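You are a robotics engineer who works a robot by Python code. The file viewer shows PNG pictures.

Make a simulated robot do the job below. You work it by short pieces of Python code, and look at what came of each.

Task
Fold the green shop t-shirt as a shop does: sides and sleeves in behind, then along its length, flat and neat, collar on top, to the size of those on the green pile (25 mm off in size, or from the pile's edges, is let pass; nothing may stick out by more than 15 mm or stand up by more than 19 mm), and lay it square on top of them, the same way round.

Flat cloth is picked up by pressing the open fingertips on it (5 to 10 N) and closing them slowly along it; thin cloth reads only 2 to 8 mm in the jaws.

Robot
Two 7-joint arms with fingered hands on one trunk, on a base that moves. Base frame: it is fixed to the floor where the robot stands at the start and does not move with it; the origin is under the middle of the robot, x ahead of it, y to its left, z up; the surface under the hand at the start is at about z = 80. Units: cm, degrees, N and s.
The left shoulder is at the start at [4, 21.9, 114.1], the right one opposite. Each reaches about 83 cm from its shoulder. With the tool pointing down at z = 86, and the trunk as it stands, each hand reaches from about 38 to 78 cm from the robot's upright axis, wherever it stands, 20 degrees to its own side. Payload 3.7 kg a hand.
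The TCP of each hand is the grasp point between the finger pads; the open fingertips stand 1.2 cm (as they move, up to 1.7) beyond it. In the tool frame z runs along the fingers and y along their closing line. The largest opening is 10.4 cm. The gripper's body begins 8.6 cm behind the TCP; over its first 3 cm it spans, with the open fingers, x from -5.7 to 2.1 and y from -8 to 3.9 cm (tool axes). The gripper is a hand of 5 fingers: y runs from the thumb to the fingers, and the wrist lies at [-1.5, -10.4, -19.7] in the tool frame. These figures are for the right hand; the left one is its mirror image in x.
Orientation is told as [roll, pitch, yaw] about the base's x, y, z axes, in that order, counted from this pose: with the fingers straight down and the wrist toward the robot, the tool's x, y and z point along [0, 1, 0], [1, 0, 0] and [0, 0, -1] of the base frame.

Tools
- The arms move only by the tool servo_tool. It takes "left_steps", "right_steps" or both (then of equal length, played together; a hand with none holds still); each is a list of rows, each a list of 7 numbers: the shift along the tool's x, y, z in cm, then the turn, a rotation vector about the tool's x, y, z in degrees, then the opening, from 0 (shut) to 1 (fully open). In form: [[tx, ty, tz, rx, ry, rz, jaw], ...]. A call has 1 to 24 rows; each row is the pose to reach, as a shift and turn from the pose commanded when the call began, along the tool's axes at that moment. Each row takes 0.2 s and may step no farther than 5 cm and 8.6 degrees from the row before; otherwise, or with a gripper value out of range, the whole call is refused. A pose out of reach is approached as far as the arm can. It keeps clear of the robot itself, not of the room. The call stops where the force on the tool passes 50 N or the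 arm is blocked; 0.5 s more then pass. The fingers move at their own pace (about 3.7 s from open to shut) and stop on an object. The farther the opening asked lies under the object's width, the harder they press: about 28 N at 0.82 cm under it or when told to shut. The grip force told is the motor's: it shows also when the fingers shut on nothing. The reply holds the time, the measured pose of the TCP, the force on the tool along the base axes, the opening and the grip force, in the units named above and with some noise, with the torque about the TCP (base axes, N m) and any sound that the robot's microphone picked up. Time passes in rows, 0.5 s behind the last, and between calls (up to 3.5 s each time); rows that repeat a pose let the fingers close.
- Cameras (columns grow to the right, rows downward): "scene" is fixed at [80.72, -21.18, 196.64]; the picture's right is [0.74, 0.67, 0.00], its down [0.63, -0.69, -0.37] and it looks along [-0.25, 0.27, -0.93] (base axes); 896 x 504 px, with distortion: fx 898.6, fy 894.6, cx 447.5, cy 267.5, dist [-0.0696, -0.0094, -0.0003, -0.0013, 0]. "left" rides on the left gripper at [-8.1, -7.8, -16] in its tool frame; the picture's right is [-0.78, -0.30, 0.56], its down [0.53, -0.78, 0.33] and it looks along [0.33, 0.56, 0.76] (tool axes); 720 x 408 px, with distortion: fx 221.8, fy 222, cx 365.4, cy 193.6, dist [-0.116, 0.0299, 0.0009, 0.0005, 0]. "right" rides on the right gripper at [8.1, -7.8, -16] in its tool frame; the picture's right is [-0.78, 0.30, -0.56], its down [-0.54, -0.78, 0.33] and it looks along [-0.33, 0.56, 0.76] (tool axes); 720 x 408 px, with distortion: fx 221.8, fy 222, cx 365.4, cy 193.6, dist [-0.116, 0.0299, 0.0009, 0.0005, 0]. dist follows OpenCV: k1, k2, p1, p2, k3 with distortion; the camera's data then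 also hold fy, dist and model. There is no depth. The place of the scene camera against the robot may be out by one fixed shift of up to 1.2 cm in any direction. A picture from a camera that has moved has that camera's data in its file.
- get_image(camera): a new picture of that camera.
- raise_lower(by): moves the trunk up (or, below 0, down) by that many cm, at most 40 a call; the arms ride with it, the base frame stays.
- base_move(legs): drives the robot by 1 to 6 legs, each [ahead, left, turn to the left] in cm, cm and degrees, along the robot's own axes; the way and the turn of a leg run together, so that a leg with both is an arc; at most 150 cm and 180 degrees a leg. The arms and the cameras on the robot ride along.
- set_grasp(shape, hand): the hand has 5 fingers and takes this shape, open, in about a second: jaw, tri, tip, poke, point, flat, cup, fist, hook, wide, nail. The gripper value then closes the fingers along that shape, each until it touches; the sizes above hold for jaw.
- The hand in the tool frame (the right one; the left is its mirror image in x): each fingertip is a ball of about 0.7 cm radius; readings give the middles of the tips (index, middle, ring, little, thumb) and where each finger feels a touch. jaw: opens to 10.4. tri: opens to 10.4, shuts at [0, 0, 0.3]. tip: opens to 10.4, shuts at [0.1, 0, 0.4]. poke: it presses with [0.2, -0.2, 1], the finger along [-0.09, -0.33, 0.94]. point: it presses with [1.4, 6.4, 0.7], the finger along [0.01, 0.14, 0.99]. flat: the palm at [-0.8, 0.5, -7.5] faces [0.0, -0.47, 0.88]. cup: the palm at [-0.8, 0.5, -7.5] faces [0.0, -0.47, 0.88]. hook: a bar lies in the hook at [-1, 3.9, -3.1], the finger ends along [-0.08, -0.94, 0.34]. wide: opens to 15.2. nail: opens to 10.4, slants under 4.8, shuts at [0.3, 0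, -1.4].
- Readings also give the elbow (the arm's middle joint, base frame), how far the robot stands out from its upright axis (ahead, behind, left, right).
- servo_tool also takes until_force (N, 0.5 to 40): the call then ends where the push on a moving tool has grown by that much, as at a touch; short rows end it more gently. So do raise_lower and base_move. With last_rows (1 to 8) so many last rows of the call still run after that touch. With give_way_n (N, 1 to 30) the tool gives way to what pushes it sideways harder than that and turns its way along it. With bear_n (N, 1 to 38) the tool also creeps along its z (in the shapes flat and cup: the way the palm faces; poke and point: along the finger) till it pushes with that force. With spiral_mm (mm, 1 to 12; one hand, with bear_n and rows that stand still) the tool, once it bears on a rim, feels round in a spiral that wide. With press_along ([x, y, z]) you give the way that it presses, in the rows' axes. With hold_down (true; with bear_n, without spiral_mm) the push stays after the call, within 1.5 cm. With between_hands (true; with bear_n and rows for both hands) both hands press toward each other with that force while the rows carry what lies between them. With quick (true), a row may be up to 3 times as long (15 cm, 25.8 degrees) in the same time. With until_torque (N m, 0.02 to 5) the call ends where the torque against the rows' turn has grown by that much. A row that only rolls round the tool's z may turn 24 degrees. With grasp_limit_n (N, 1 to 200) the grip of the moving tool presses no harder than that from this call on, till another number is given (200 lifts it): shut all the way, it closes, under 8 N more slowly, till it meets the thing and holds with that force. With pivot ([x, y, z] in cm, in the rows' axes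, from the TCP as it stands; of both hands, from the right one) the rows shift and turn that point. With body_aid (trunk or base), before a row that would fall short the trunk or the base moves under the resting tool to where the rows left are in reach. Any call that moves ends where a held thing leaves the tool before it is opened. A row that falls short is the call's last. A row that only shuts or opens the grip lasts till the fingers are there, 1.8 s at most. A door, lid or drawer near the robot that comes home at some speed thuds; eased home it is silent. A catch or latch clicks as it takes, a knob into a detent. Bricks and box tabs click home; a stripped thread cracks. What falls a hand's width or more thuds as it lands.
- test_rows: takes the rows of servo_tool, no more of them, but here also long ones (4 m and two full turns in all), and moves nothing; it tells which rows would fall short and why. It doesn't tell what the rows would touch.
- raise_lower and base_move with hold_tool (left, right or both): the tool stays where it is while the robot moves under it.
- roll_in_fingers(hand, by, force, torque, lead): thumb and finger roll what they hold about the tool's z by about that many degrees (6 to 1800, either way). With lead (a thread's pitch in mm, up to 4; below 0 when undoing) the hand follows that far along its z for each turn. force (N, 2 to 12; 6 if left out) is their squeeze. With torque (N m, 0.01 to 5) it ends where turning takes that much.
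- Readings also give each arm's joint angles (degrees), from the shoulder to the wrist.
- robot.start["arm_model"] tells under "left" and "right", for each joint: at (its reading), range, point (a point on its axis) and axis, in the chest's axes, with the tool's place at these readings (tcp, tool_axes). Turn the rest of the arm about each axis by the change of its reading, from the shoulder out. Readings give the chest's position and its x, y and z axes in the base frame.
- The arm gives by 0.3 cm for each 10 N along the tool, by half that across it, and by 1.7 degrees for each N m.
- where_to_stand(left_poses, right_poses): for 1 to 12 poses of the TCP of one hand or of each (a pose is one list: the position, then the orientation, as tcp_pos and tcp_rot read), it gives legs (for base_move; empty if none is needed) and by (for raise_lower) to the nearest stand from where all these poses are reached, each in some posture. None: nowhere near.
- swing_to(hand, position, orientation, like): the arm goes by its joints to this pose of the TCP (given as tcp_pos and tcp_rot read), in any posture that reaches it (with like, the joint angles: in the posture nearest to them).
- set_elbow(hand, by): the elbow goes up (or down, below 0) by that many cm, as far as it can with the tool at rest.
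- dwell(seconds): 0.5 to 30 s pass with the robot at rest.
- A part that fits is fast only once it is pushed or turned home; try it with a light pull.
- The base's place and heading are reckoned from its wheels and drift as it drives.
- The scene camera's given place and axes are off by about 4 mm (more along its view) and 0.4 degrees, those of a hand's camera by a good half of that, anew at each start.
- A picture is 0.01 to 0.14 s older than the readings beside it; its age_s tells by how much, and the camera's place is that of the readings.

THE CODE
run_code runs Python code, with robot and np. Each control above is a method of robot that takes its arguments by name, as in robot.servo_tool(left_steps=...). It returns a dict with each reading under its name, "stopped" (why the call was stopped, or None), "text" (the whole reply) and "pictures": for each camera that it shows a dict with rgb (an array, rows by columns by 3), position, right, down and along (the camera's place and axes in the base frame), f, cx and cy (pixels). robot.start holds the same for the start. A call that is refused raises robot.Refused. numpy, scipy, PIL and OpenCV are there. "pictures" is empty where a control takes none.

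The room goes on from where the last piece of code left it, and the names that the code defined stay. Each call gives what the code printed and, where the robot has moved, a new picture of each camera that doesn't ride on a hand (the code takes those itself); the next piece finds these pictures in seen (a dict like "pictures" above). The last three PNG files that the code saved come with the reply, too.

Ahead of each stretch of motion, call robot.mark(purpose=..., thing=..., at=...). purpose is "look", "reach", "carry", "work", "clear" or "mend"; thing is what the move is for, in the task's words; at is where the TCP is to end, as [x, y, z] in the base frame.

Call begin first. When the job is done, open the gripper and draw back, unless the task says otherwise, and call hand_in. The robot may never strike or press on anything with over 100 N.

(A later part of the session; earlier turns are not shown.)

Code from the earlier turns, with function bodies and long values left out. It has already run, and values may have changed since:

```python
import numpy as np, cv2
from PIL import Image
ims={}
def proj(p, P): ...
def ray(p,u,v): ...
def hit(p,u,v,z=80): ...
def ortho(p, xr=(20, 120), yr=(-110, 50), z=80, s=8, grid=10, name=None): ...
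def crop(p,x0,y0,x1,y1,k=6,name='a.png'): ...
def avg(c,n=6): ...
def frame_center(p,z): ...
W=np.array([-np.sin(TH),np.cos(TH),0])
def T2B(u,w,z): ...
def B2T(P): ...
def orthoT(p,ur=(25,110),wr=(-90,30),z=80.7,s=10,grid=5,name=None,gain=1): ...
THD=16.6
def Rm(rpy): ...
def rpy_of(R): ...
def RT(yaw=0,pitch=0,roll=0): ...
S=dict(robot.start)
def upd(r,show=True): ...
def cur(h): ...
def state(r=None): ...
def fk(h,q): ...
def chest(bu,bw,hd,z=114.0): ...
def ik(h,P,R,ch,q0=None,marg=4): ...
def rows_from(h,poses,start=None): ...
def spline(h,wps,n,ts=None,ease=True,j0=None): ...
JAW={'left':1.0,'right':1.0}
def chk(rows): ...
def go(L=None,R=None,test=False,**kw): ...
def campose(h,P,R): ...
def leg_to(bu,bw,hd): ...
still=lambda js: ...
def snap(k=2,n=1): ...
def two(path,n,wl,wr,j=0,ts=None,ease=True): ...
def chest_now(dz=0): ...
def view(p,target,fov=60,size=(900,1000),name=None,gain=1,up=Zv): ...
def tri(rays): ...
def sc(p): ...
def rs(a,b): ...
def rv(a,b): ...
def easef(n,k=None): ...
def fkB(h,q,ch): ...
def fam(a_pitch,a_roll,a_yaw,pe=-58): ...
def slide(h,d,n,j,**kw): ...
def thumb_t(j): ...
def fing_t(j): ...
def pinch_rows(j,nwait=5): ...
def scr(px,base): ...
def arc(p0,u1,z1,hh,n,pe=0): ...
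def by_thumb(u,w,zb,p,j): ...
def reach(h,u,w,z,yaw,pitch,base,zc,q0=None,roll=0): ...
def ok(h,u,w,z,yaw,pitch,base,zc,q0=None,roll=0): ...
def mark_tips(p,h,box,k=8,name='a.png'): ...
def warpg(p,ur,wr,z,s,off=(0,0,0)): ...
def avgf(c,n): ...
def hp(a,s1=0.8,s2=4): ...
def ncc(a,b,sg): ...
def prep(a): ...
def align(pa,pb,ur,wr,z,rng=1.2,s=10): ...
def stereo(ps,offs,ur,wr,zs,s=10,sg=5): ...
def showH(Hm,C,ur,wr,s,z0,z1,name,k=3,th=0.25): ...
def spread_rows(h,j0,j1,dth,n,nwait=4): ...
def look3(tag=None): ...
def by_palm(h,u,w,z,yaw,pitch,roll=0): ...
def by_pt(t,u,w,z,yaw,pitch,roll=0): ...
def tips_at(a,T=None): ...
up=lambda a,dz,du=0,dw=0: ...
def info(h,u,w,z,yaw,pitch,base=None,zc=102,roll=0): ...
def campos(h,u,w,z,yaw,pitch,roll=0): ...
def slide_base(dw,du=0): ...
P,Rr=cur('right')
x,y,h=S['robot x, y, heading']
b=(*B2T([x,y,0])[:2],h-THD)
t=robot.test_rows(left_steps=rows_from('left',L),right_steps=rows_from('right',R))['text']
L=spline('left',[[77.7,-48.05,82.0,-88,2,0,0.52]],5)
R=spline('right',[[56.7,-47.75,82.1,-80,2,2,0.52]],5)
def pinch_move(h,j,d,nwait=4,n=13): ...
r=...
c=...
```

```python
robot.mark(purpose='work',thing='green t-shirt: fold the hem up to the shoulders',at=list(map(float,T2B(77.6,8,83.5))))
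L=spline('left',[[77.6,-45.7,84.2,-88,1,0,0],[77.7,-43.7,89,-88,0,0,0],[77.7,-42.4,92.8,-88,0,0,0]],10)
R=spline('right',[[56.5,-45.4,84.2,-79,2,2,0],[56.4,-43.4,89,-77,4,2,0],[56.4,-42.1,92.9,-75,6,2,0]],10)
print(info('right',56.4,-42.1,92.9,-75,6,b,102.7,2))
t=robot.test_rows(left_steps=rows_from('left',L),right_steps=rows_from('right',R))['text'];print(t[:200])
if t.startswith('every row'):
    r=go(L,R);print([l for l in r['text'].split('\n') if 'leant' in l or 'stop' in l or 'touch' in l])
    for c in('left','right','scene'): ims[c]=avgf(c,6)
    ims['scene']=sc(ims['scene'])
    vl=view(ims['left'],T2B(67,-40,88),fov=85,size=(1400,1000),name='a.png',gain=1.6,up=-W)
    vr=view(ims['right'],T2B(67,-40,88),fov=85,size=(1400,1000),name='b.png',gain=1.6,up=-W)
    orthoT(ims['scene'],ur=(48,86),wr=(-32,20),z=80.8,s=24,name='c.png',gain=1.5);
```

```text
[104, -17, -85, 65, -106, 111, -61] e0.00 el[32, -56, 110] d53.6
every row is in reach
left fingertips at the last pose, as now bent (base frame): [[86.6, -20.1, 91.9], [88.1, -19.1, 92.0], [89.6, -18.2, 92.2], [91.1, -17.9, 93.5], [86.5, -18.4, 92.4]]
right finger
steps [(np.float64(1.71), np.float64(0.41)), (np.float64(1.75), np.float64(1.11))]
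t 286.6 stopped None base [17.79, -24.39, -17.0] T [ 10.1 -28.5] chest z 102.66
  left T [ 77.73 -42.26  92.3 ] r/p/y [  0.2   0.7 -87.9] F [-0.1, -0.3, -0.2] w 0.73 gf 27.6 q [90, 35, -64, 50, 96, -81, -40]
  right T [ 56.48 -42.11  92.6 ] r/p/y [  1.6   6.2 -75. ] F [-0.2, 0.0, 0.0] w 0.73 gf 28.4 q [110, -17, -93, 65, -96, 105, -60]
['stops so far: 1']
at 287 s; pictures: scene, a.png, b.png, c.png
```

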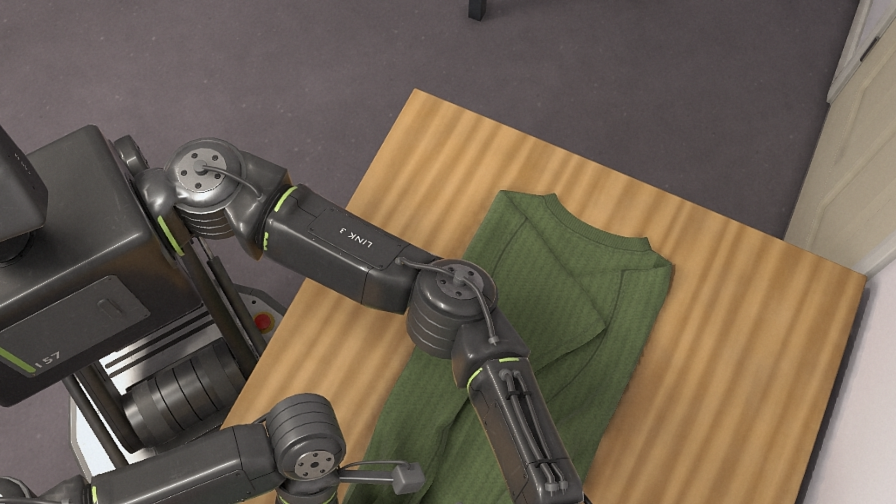

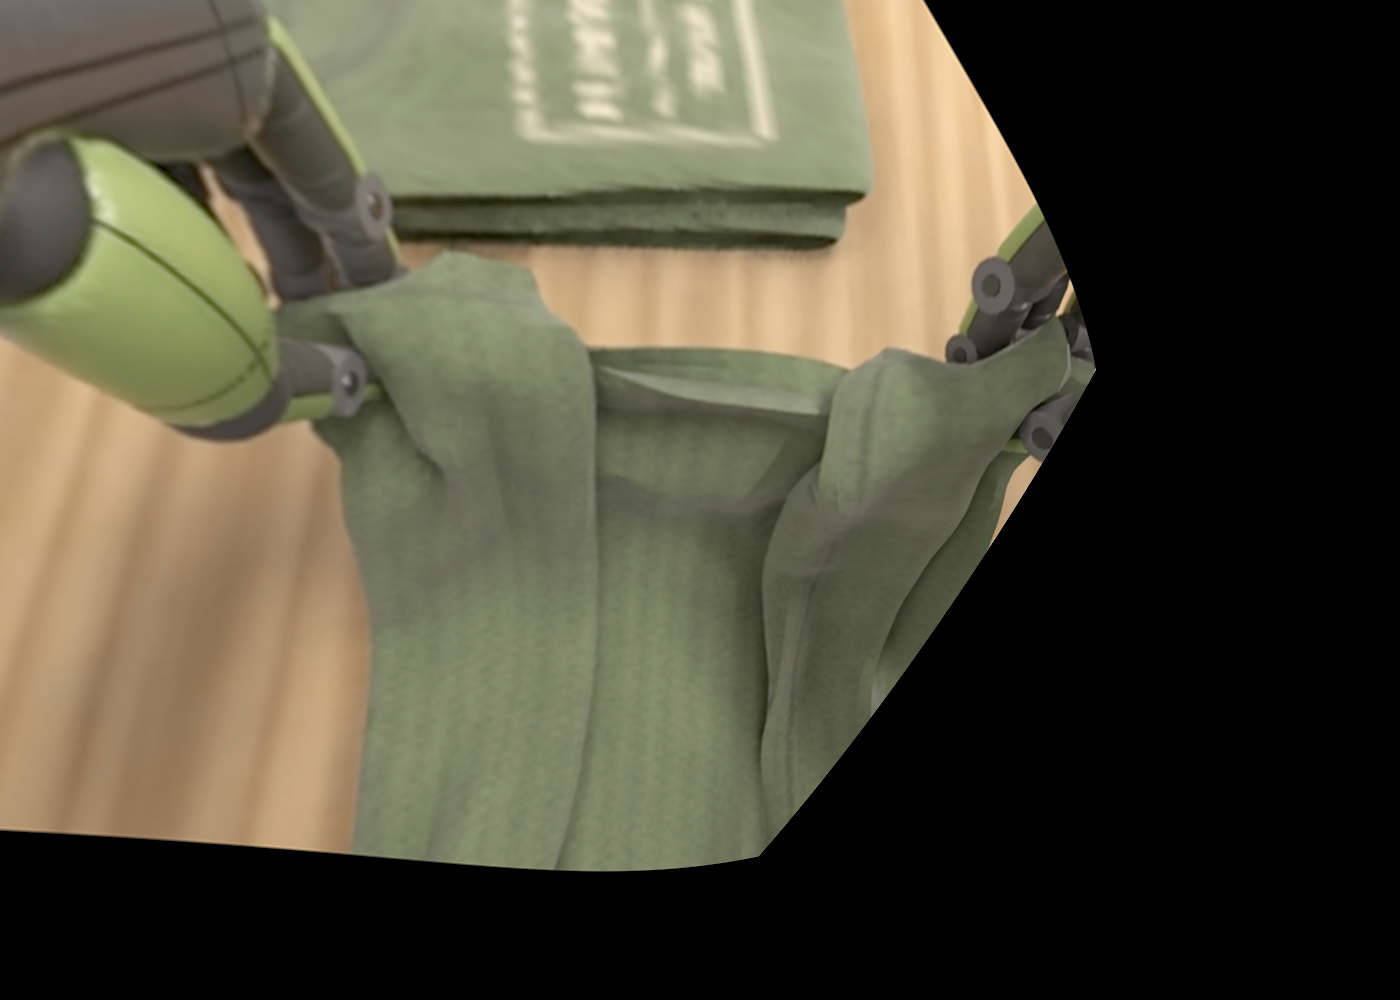

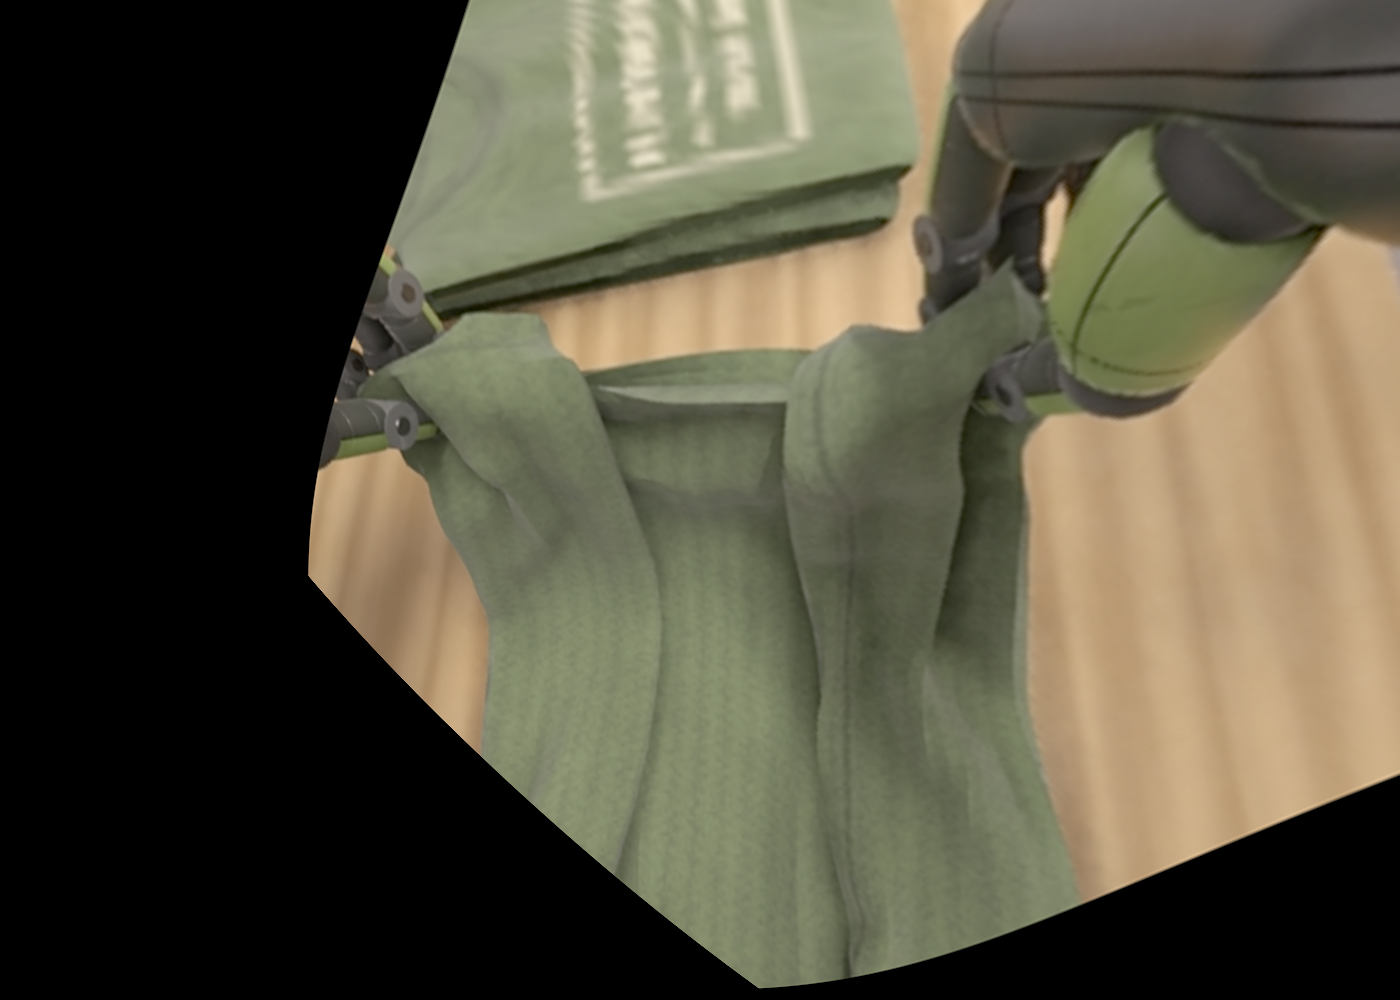

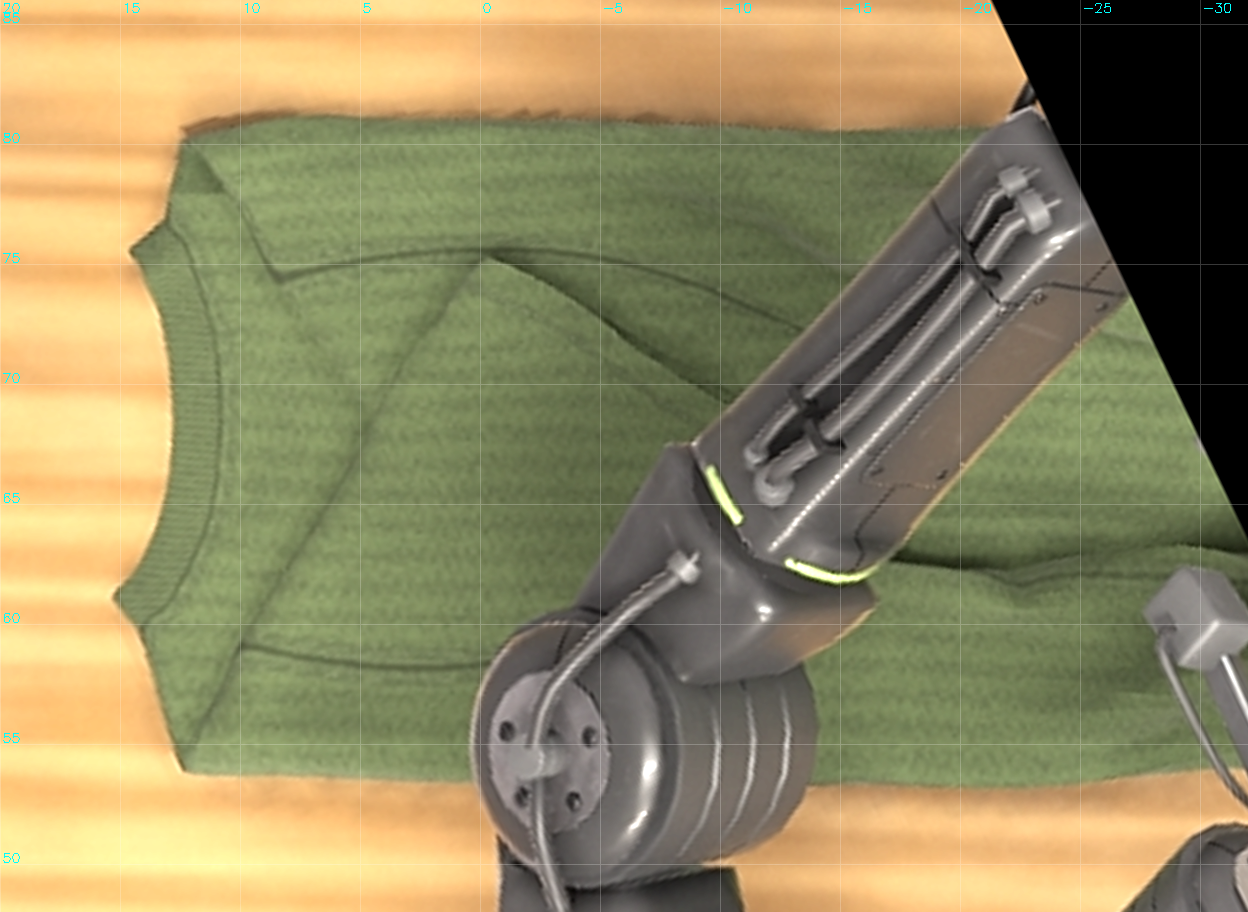

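```python
r=robot.base_move(legs=[slide_base(42,0.1)]);upd(r)
for c in('left','right','scene'): ims[c]=avgf(c,6)
ims['scene']=sc(ims['scene'])
orthoT(ims['scene'],ur=(48,86),wr=(-28,22),z=81.5,s=24,name='c.png',gain=1.5);
vl=view(ims['left'],T2B(67,-1,87),fov=85,size=(1400,1000),name='a.png',gain=1.6,up=-W)
vr=view(ims['right'],T2B(67,-1,87),fov=85,size=(1400,1000),name='b.png',gain=1.6,up=-W)
```

```text
t 289.3 stopped None base [6.46, 14.9, -17.1] T [10.4 12.4] chest z 102.68
  left T [77.39 -1.41 92.28] r/p/y [  0.1   0.7 -88. ] F [-0.1, -0.4, -0.3] w 0.73 gf 27.8 q [90, 35, -64, 50, 96, -81, -40]
  right T [56.1  -1.14 92.57] r/p/y [  1.9   6.8 -75. ] F [0.1, -0.2, 0.1] w 0.73 gf 28.3 q [110, -17, -93, 66, -96, 105, -60]
at 290 s; pictures: scene, c.png, a.png, b.png
```

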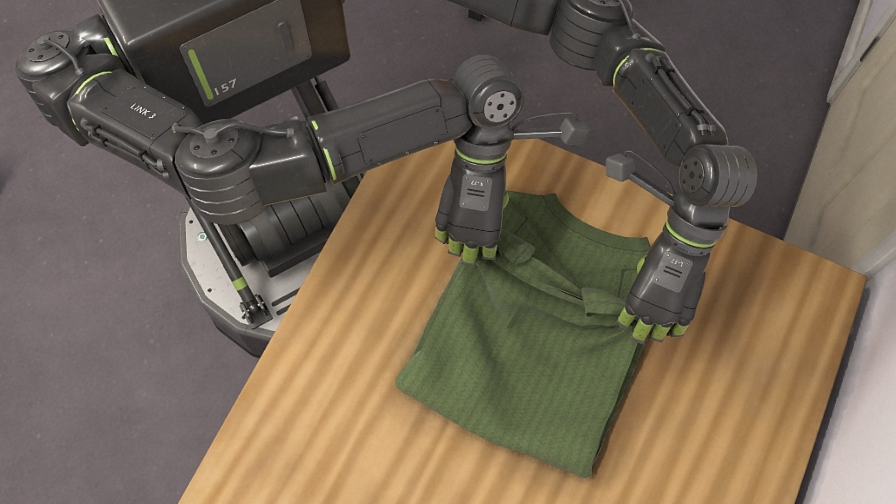

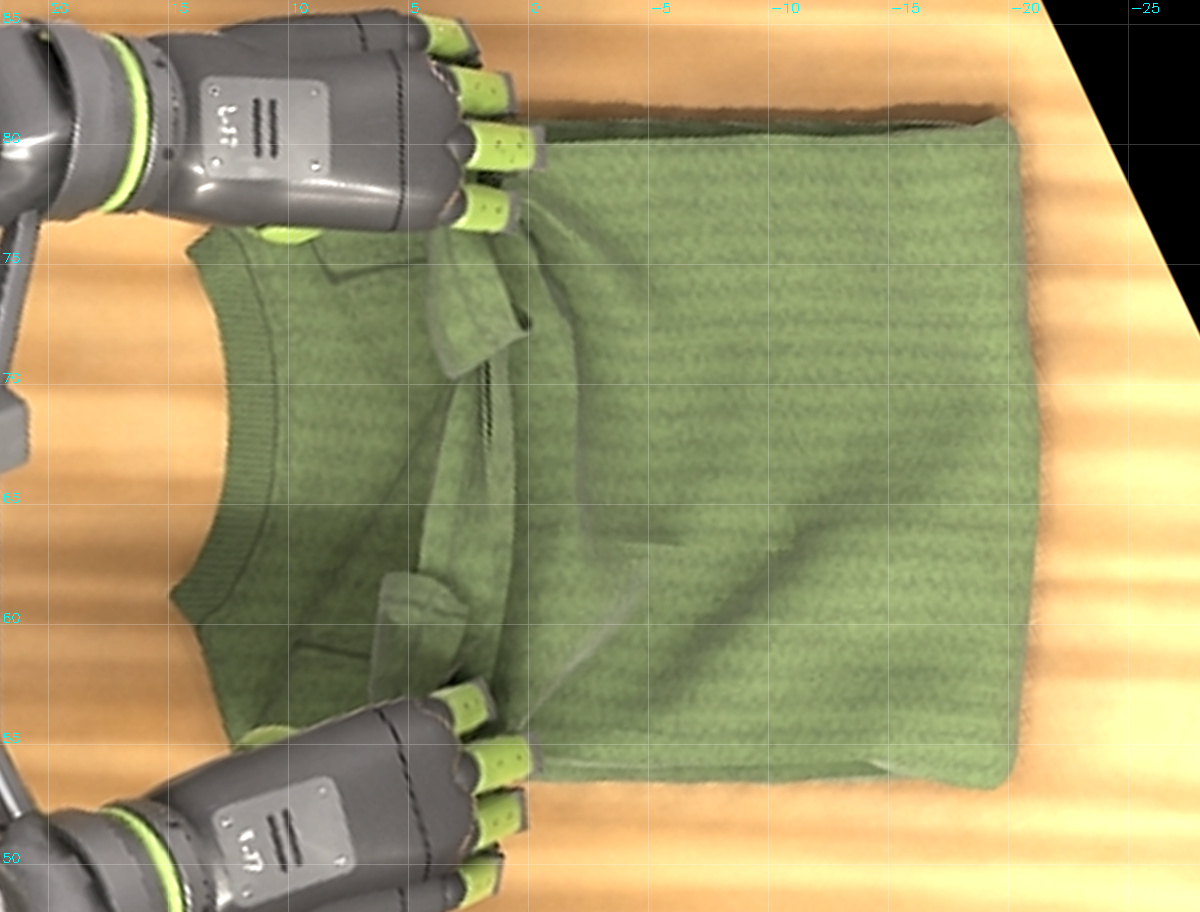

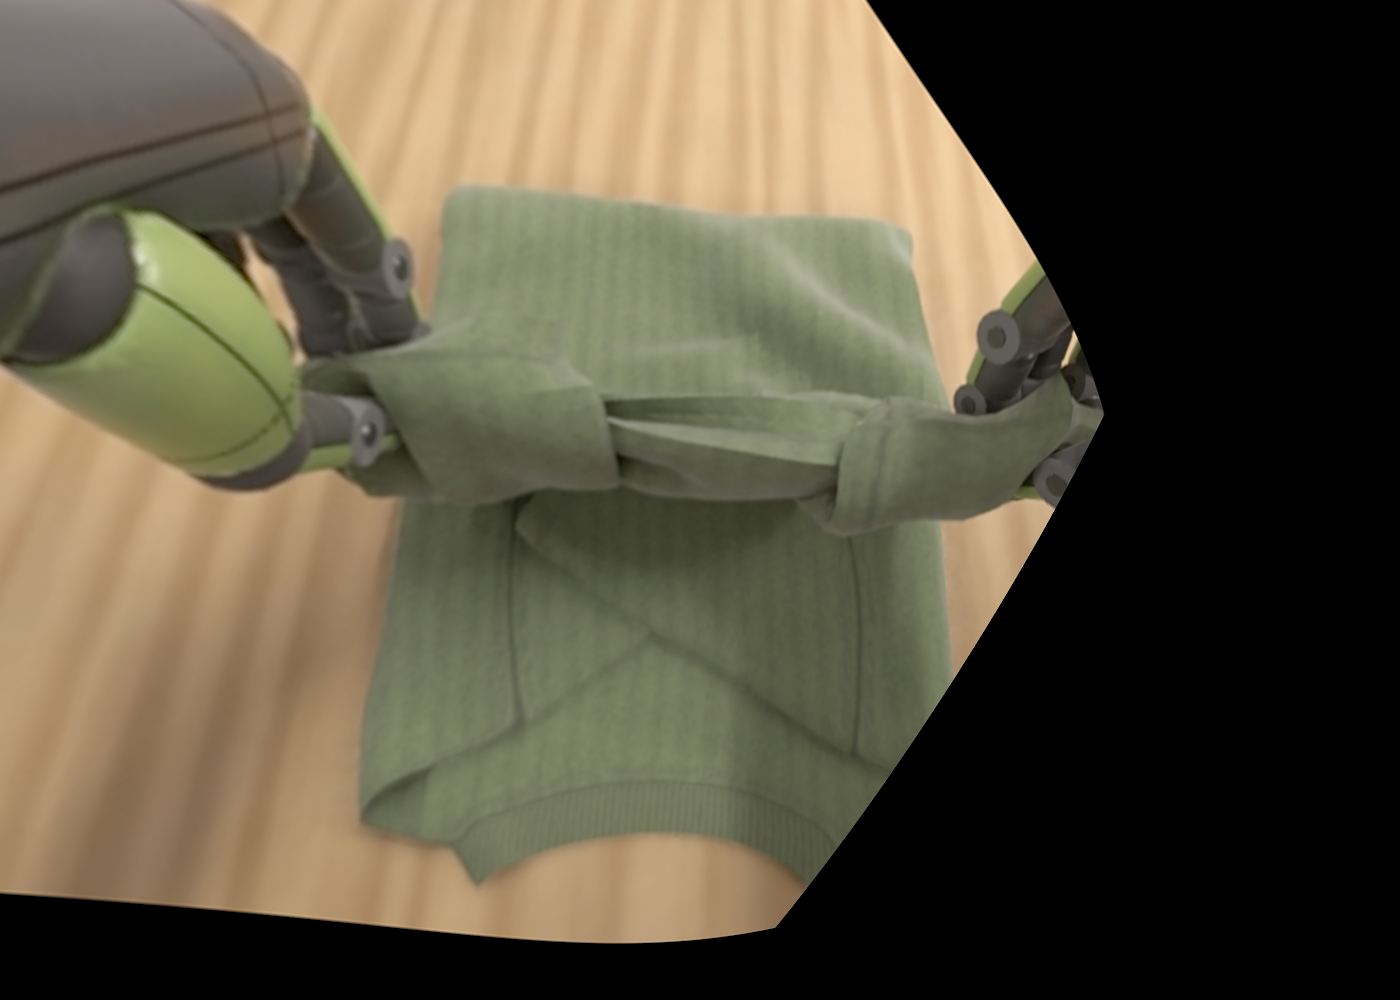

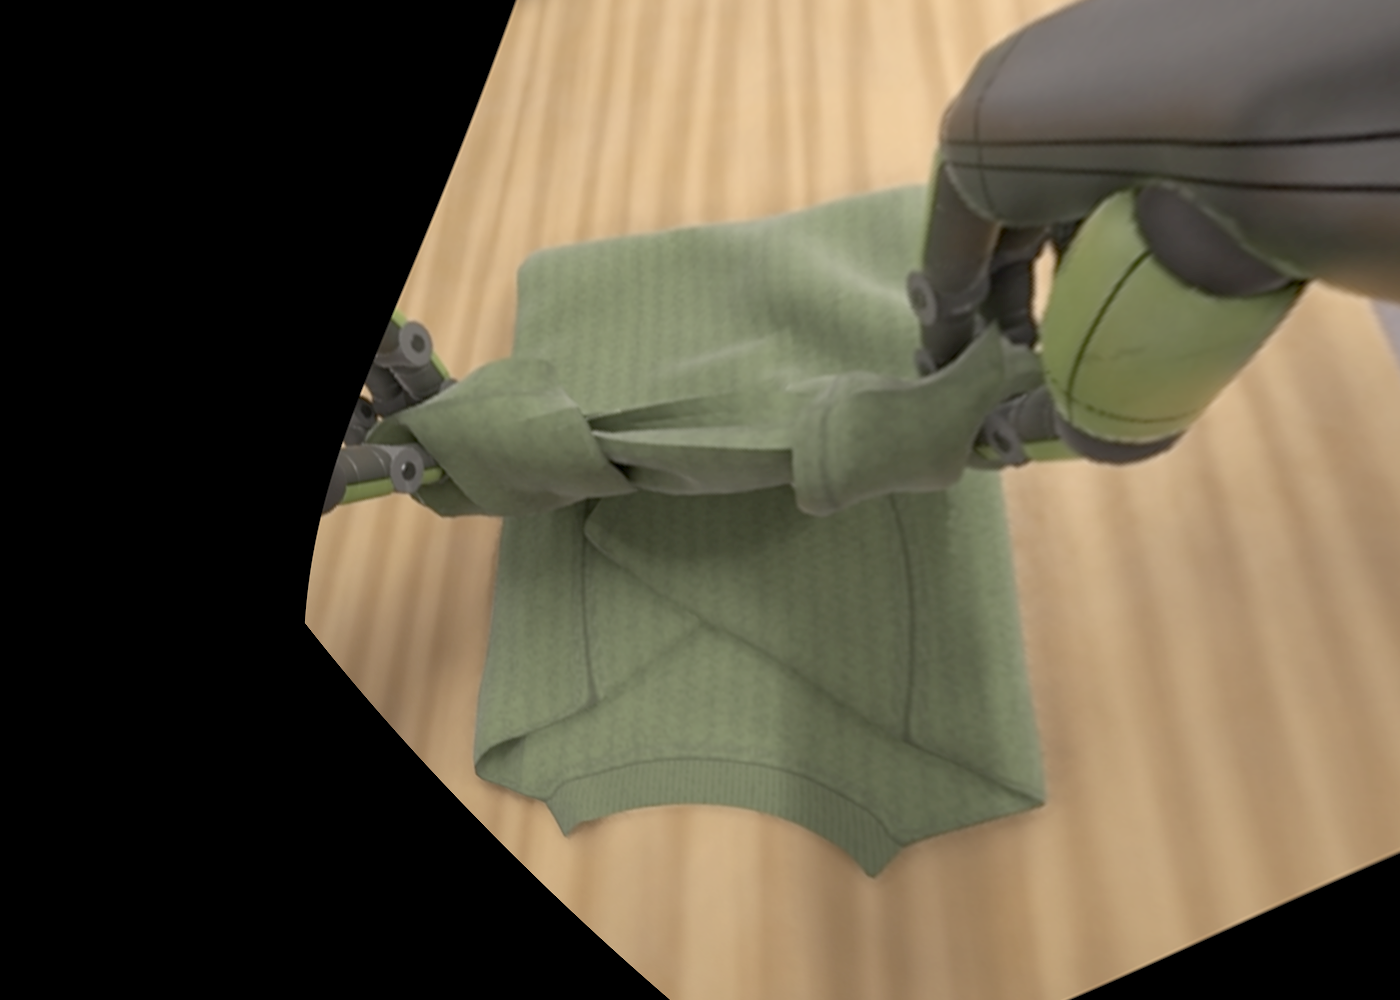

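```python
r=robot.base_move(legs=[slide_base(2.4,0)]);upd(r)
x,y,h=S['robot x, y, heading'];b=(*B2T([x,y,0])[:2],h-THD)
L=spline('left',[[77.7,3.0,88.3,-88,-4,0,0],[77.8,5.0,84.0,-88,-10,0,0]],12)
R=spline('right',[[56.1,3.2,88.5,-75,11,2,0],[56.1,5.2,84.2,-75,15,2,0]],12)
print(info('right',56.1,5.2,84.2,-75,15,b,102.7,2),info('left',77.8,5,84,-88,-10,b,102.7))
t=robot.test_rows(left_steps=rows_from('left',L),right_steps=rows_from('right',R))['text'];print(t[:200])
if t.startswith('every row'):
    r=go(L,R);print([l for l in r['text'].split('\n') if 'leant' in l or 'stop' in l or 'touch' in l])
    for c in('left','right','scene'): ims[c]=avgf(c,8)
    ims['scene']=sc(ims['scene'])
    orthoT(ims['scene'],ur=(48,86),wr=(-28,22),z=81.5,s=24,name='c.png',gain=1.5);
    vl=view(ims['left'],T2B(67.5,6,82),fov=80,size=(1400,900),name='a.png',gain=1.5,up=-W)
    vr=view(ims['right'],T2B(65.5,6,82),fov=80,size=(1400,900),name='b.png',gain=1.5,up=-W)
```

```text
t 291.0 stopped None base [5.71, 17.12, -17.0] T [10.4 14.8] chest z 102.67
  left T [77.43  1.24 92.29] r/p/y [  0.1   0.6 -87.9] F [0.1, -0.5, -0.1] w 0.73 gf 27.5 q [90, 35, -64, 50, 96, -81, -40]
  right T [56.19  1.51 92.63] r/p/y [  1.9   6.6 -74.9] F [-0.1, -0.4, -0.2] w 0.73 gf 27.9 q [110, -17, -93, 66, -96, 105, -60]
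[100, -18, -95, 67, -97, 98, -54] e0.00 el[33, -12, 108] d53.2 [72, 48, -58, 63, 104, -67, -48] e0.00 el[57, 37, 97] d54.1
every row is in reach
left fingertips at the last pose, as now bent (base frame): [[72.9, 25.2, 83.8], [74.6, 26.2, 83.9], [76.1, 27.2, 84.1], [77.5, 27.7, 85.4], [72.9, 26.9, 84.1]]
right fingertips 
steps [(np.float64(1.01), np.float64(1.3)), (np.float64(1.02), np.float64(1.02))]
t 294.1 stopped None base [5.71, 17.11, -17.0] T [10.4 14.8] chest z 102.67
  left T [77.74  4.95 84.03] r/p/y [  0.1 -10.  -87.9] F [-0.2, -0.6, 0.4] w 0.73 gf 27.6 q [72, 47, -56, 62, 103, -68, -48]
  right T [56.1   5.14 84.23] r/p/y [  1.9  15.1 -75. ] F [0.2, -0.3, 0.6] w 0.73 gf 27.9 q [100, -18, -95, 66, -97, 97, -55]
['stops so far: 1']
at 294 s; pictures: scene, c.png, a.png, b.png
```

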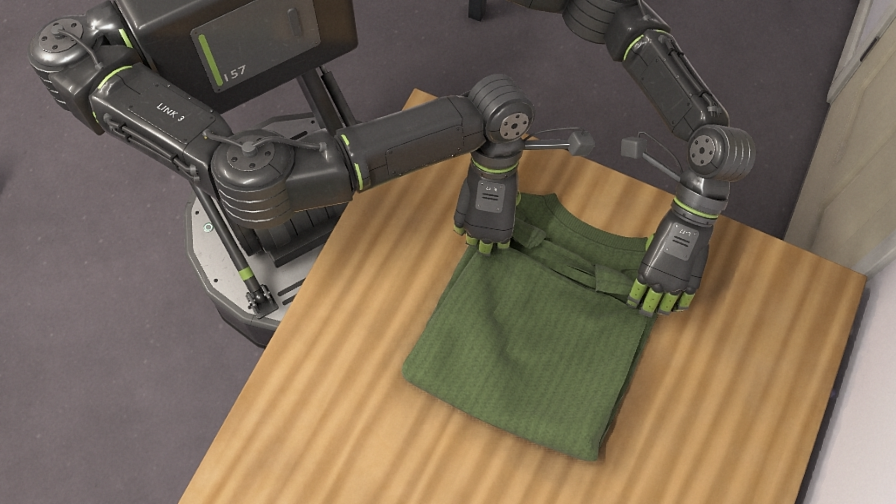

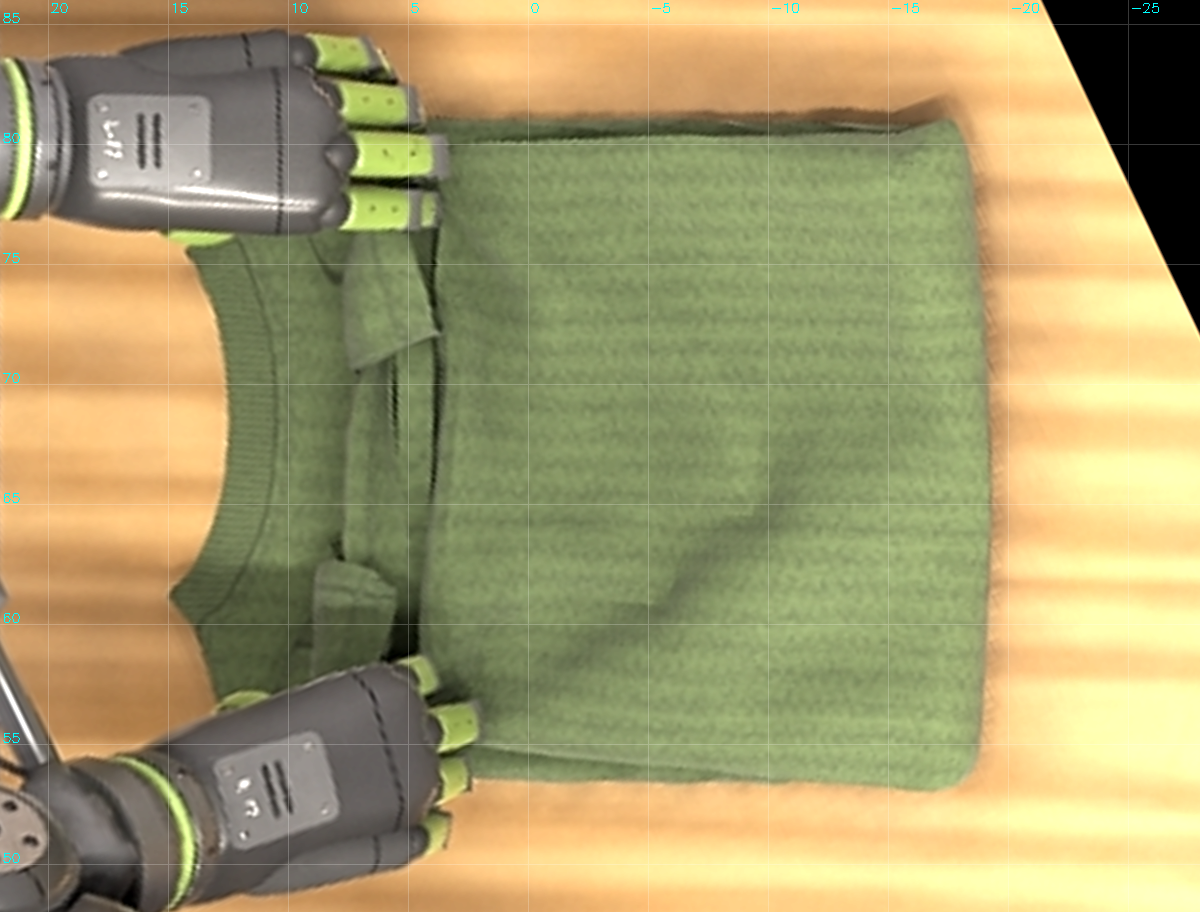

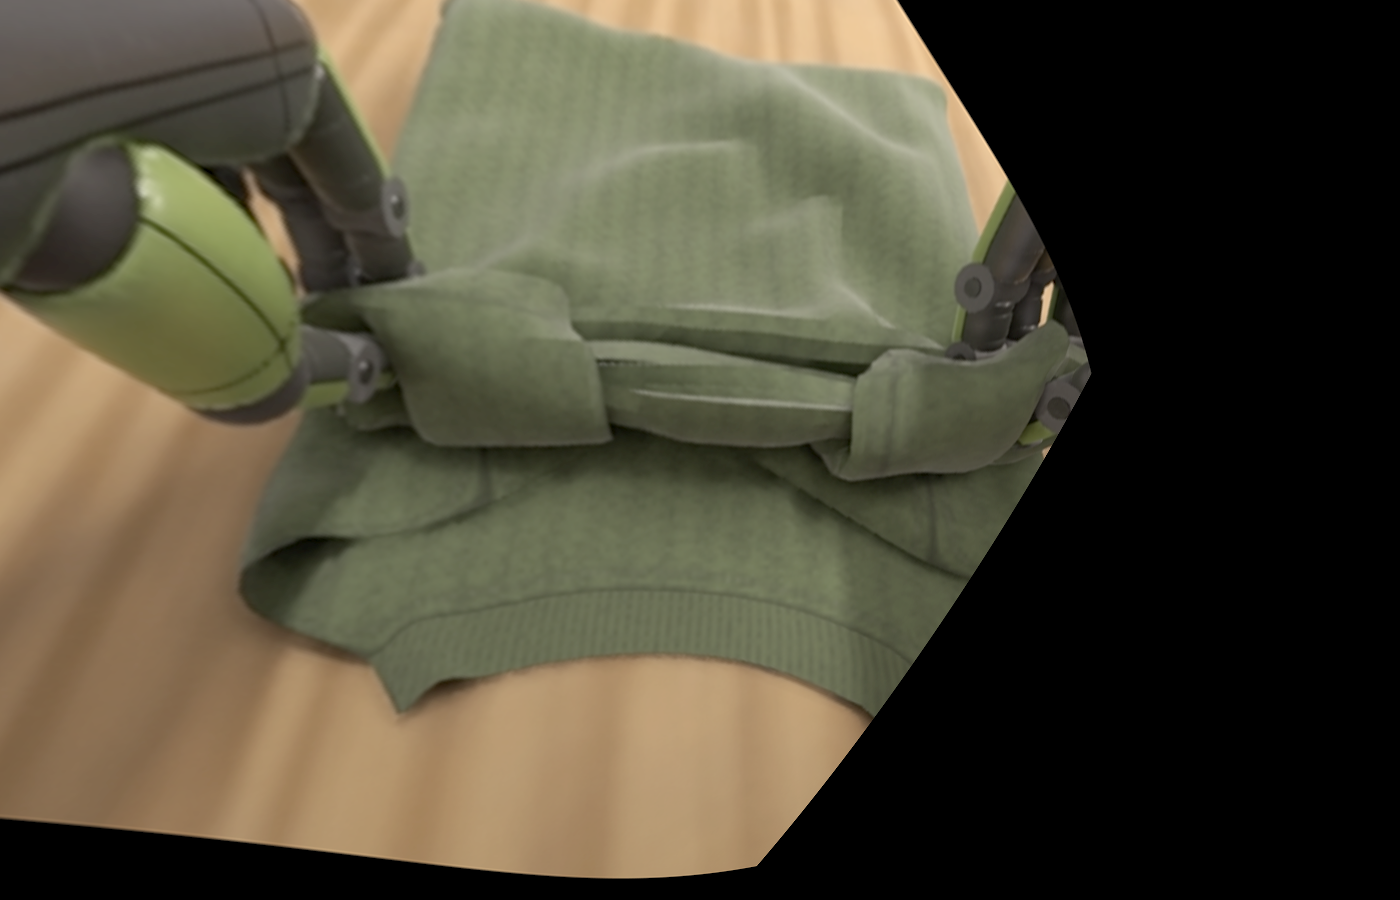

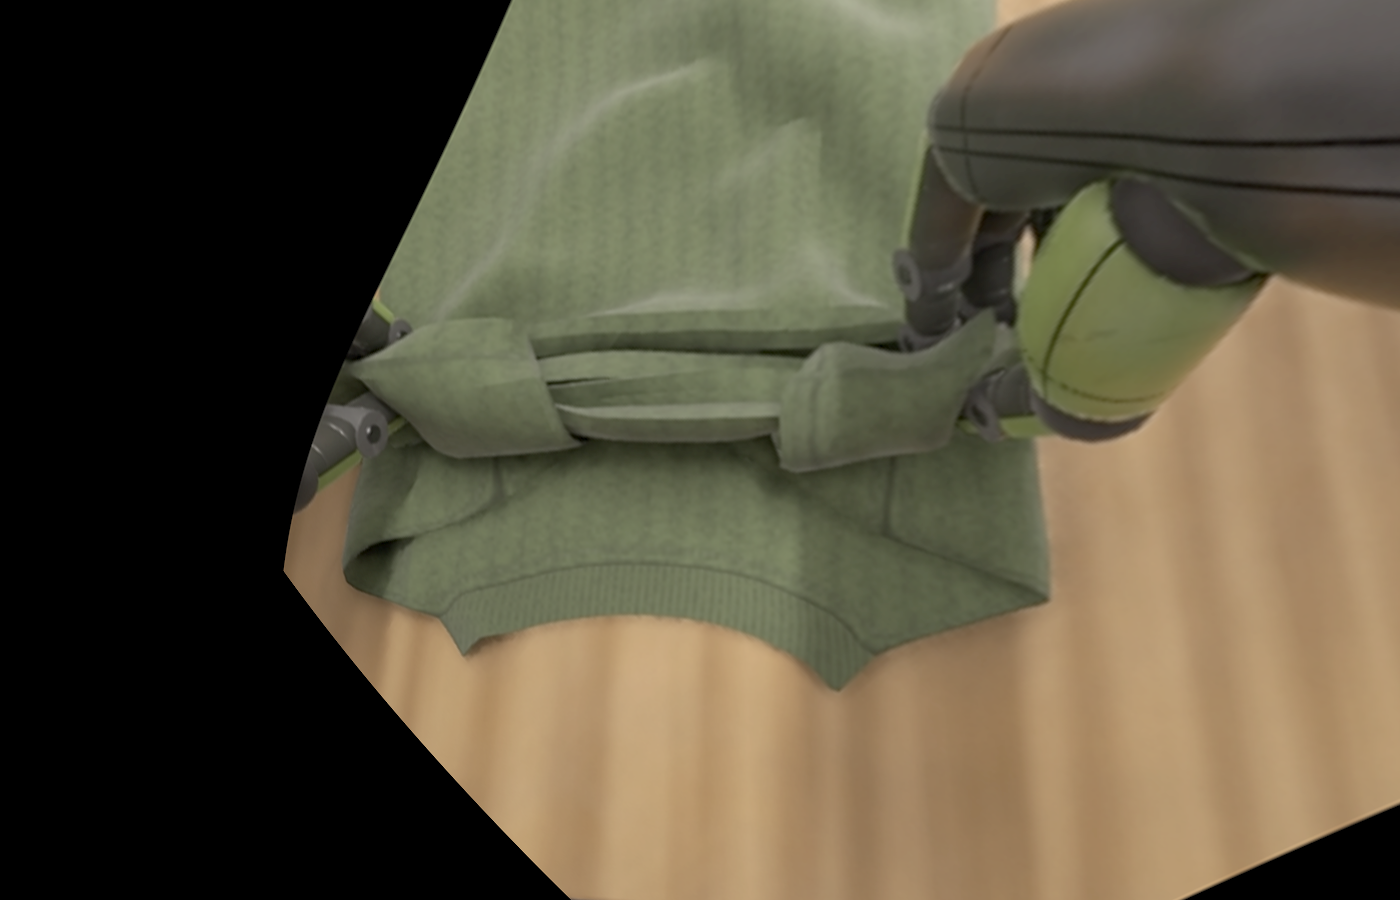

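```python
robot.mark(purpose='work',thing='green t-shirt: turn the hem flat',at=list(map(float,T2B(77.5,14,84.2))))
L=spline('left',[[77.3,4.7,84.3,-88,8,0,0.36]],8)
R=spline('right',[[56.5,4.6,84.6,-76,12,2,0.36]],8)
for h,p in(('left',L[-1]),('right',R[-1])):
    print(h,B2T(p[0]+p[1]@fing_t(0.36)).round(2),B2T(p[0]+p[1]@thumb_t(0.36)).round(2))
t=robot.test_rows(left_steps=rows_from('left',L),right_steps=rows_from('right',R))['text'];print(t[:200])
if t.startswith('every row'):
    go(L,R)
    for c in('left','right','scene'): ims[c]=avgf(c,4)
    vl=view(ims['left'],T2B(67.5,6,82),fov=80,size=(1400,900),name='a.png',gain=1.5,up=-W)
    vr=view(ims['right'],T2B(65.5,6,82),fov=80,size=(1400,900),name='b.png',gain=1.5,up=-W)
```

```text
left [77.39  2.23 83.55] [77.21  7.31 84.4 ]
right [57.1   2.26 83.68] [55.88  7.13 84.88]
every row is in reach
left fingertips at the last pose, as now bent (base frame): [[72.7, 25.0, 83.6], [74.3, 25.9, 83.8], [75.7, 26.9, 84.1], [77.3, 27.0, 85.4], [72.7, 26.6, 84.4]]
right fingertips 
steps [(np.float64(0.1), np.float64(3.21)), (np.float64(0.14), np.float64(0.58))]
t 296.2 stopped None base [5.71, 17.11, -17.0] T [10.4 14.8] chest z 102.67
  left T [77.35  4.73 84.28] r/p/y [ -0.2   7.8 -88. ] F [0.1, -0.4, -0.2] w 3.82 gf 0.1 q [82, 38, -65, 54, 92, -80, -41]
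  right T [56.47  4.64 84.56] r/p/y [  2.1  12.  -76. ] F [-0.3, 0.0, 0.2] w 3.59 gf 0.1 q [101, -20, -96, 65, -98, 98, -54]
at 296 s; pictures: scene, a.png, b.png
```

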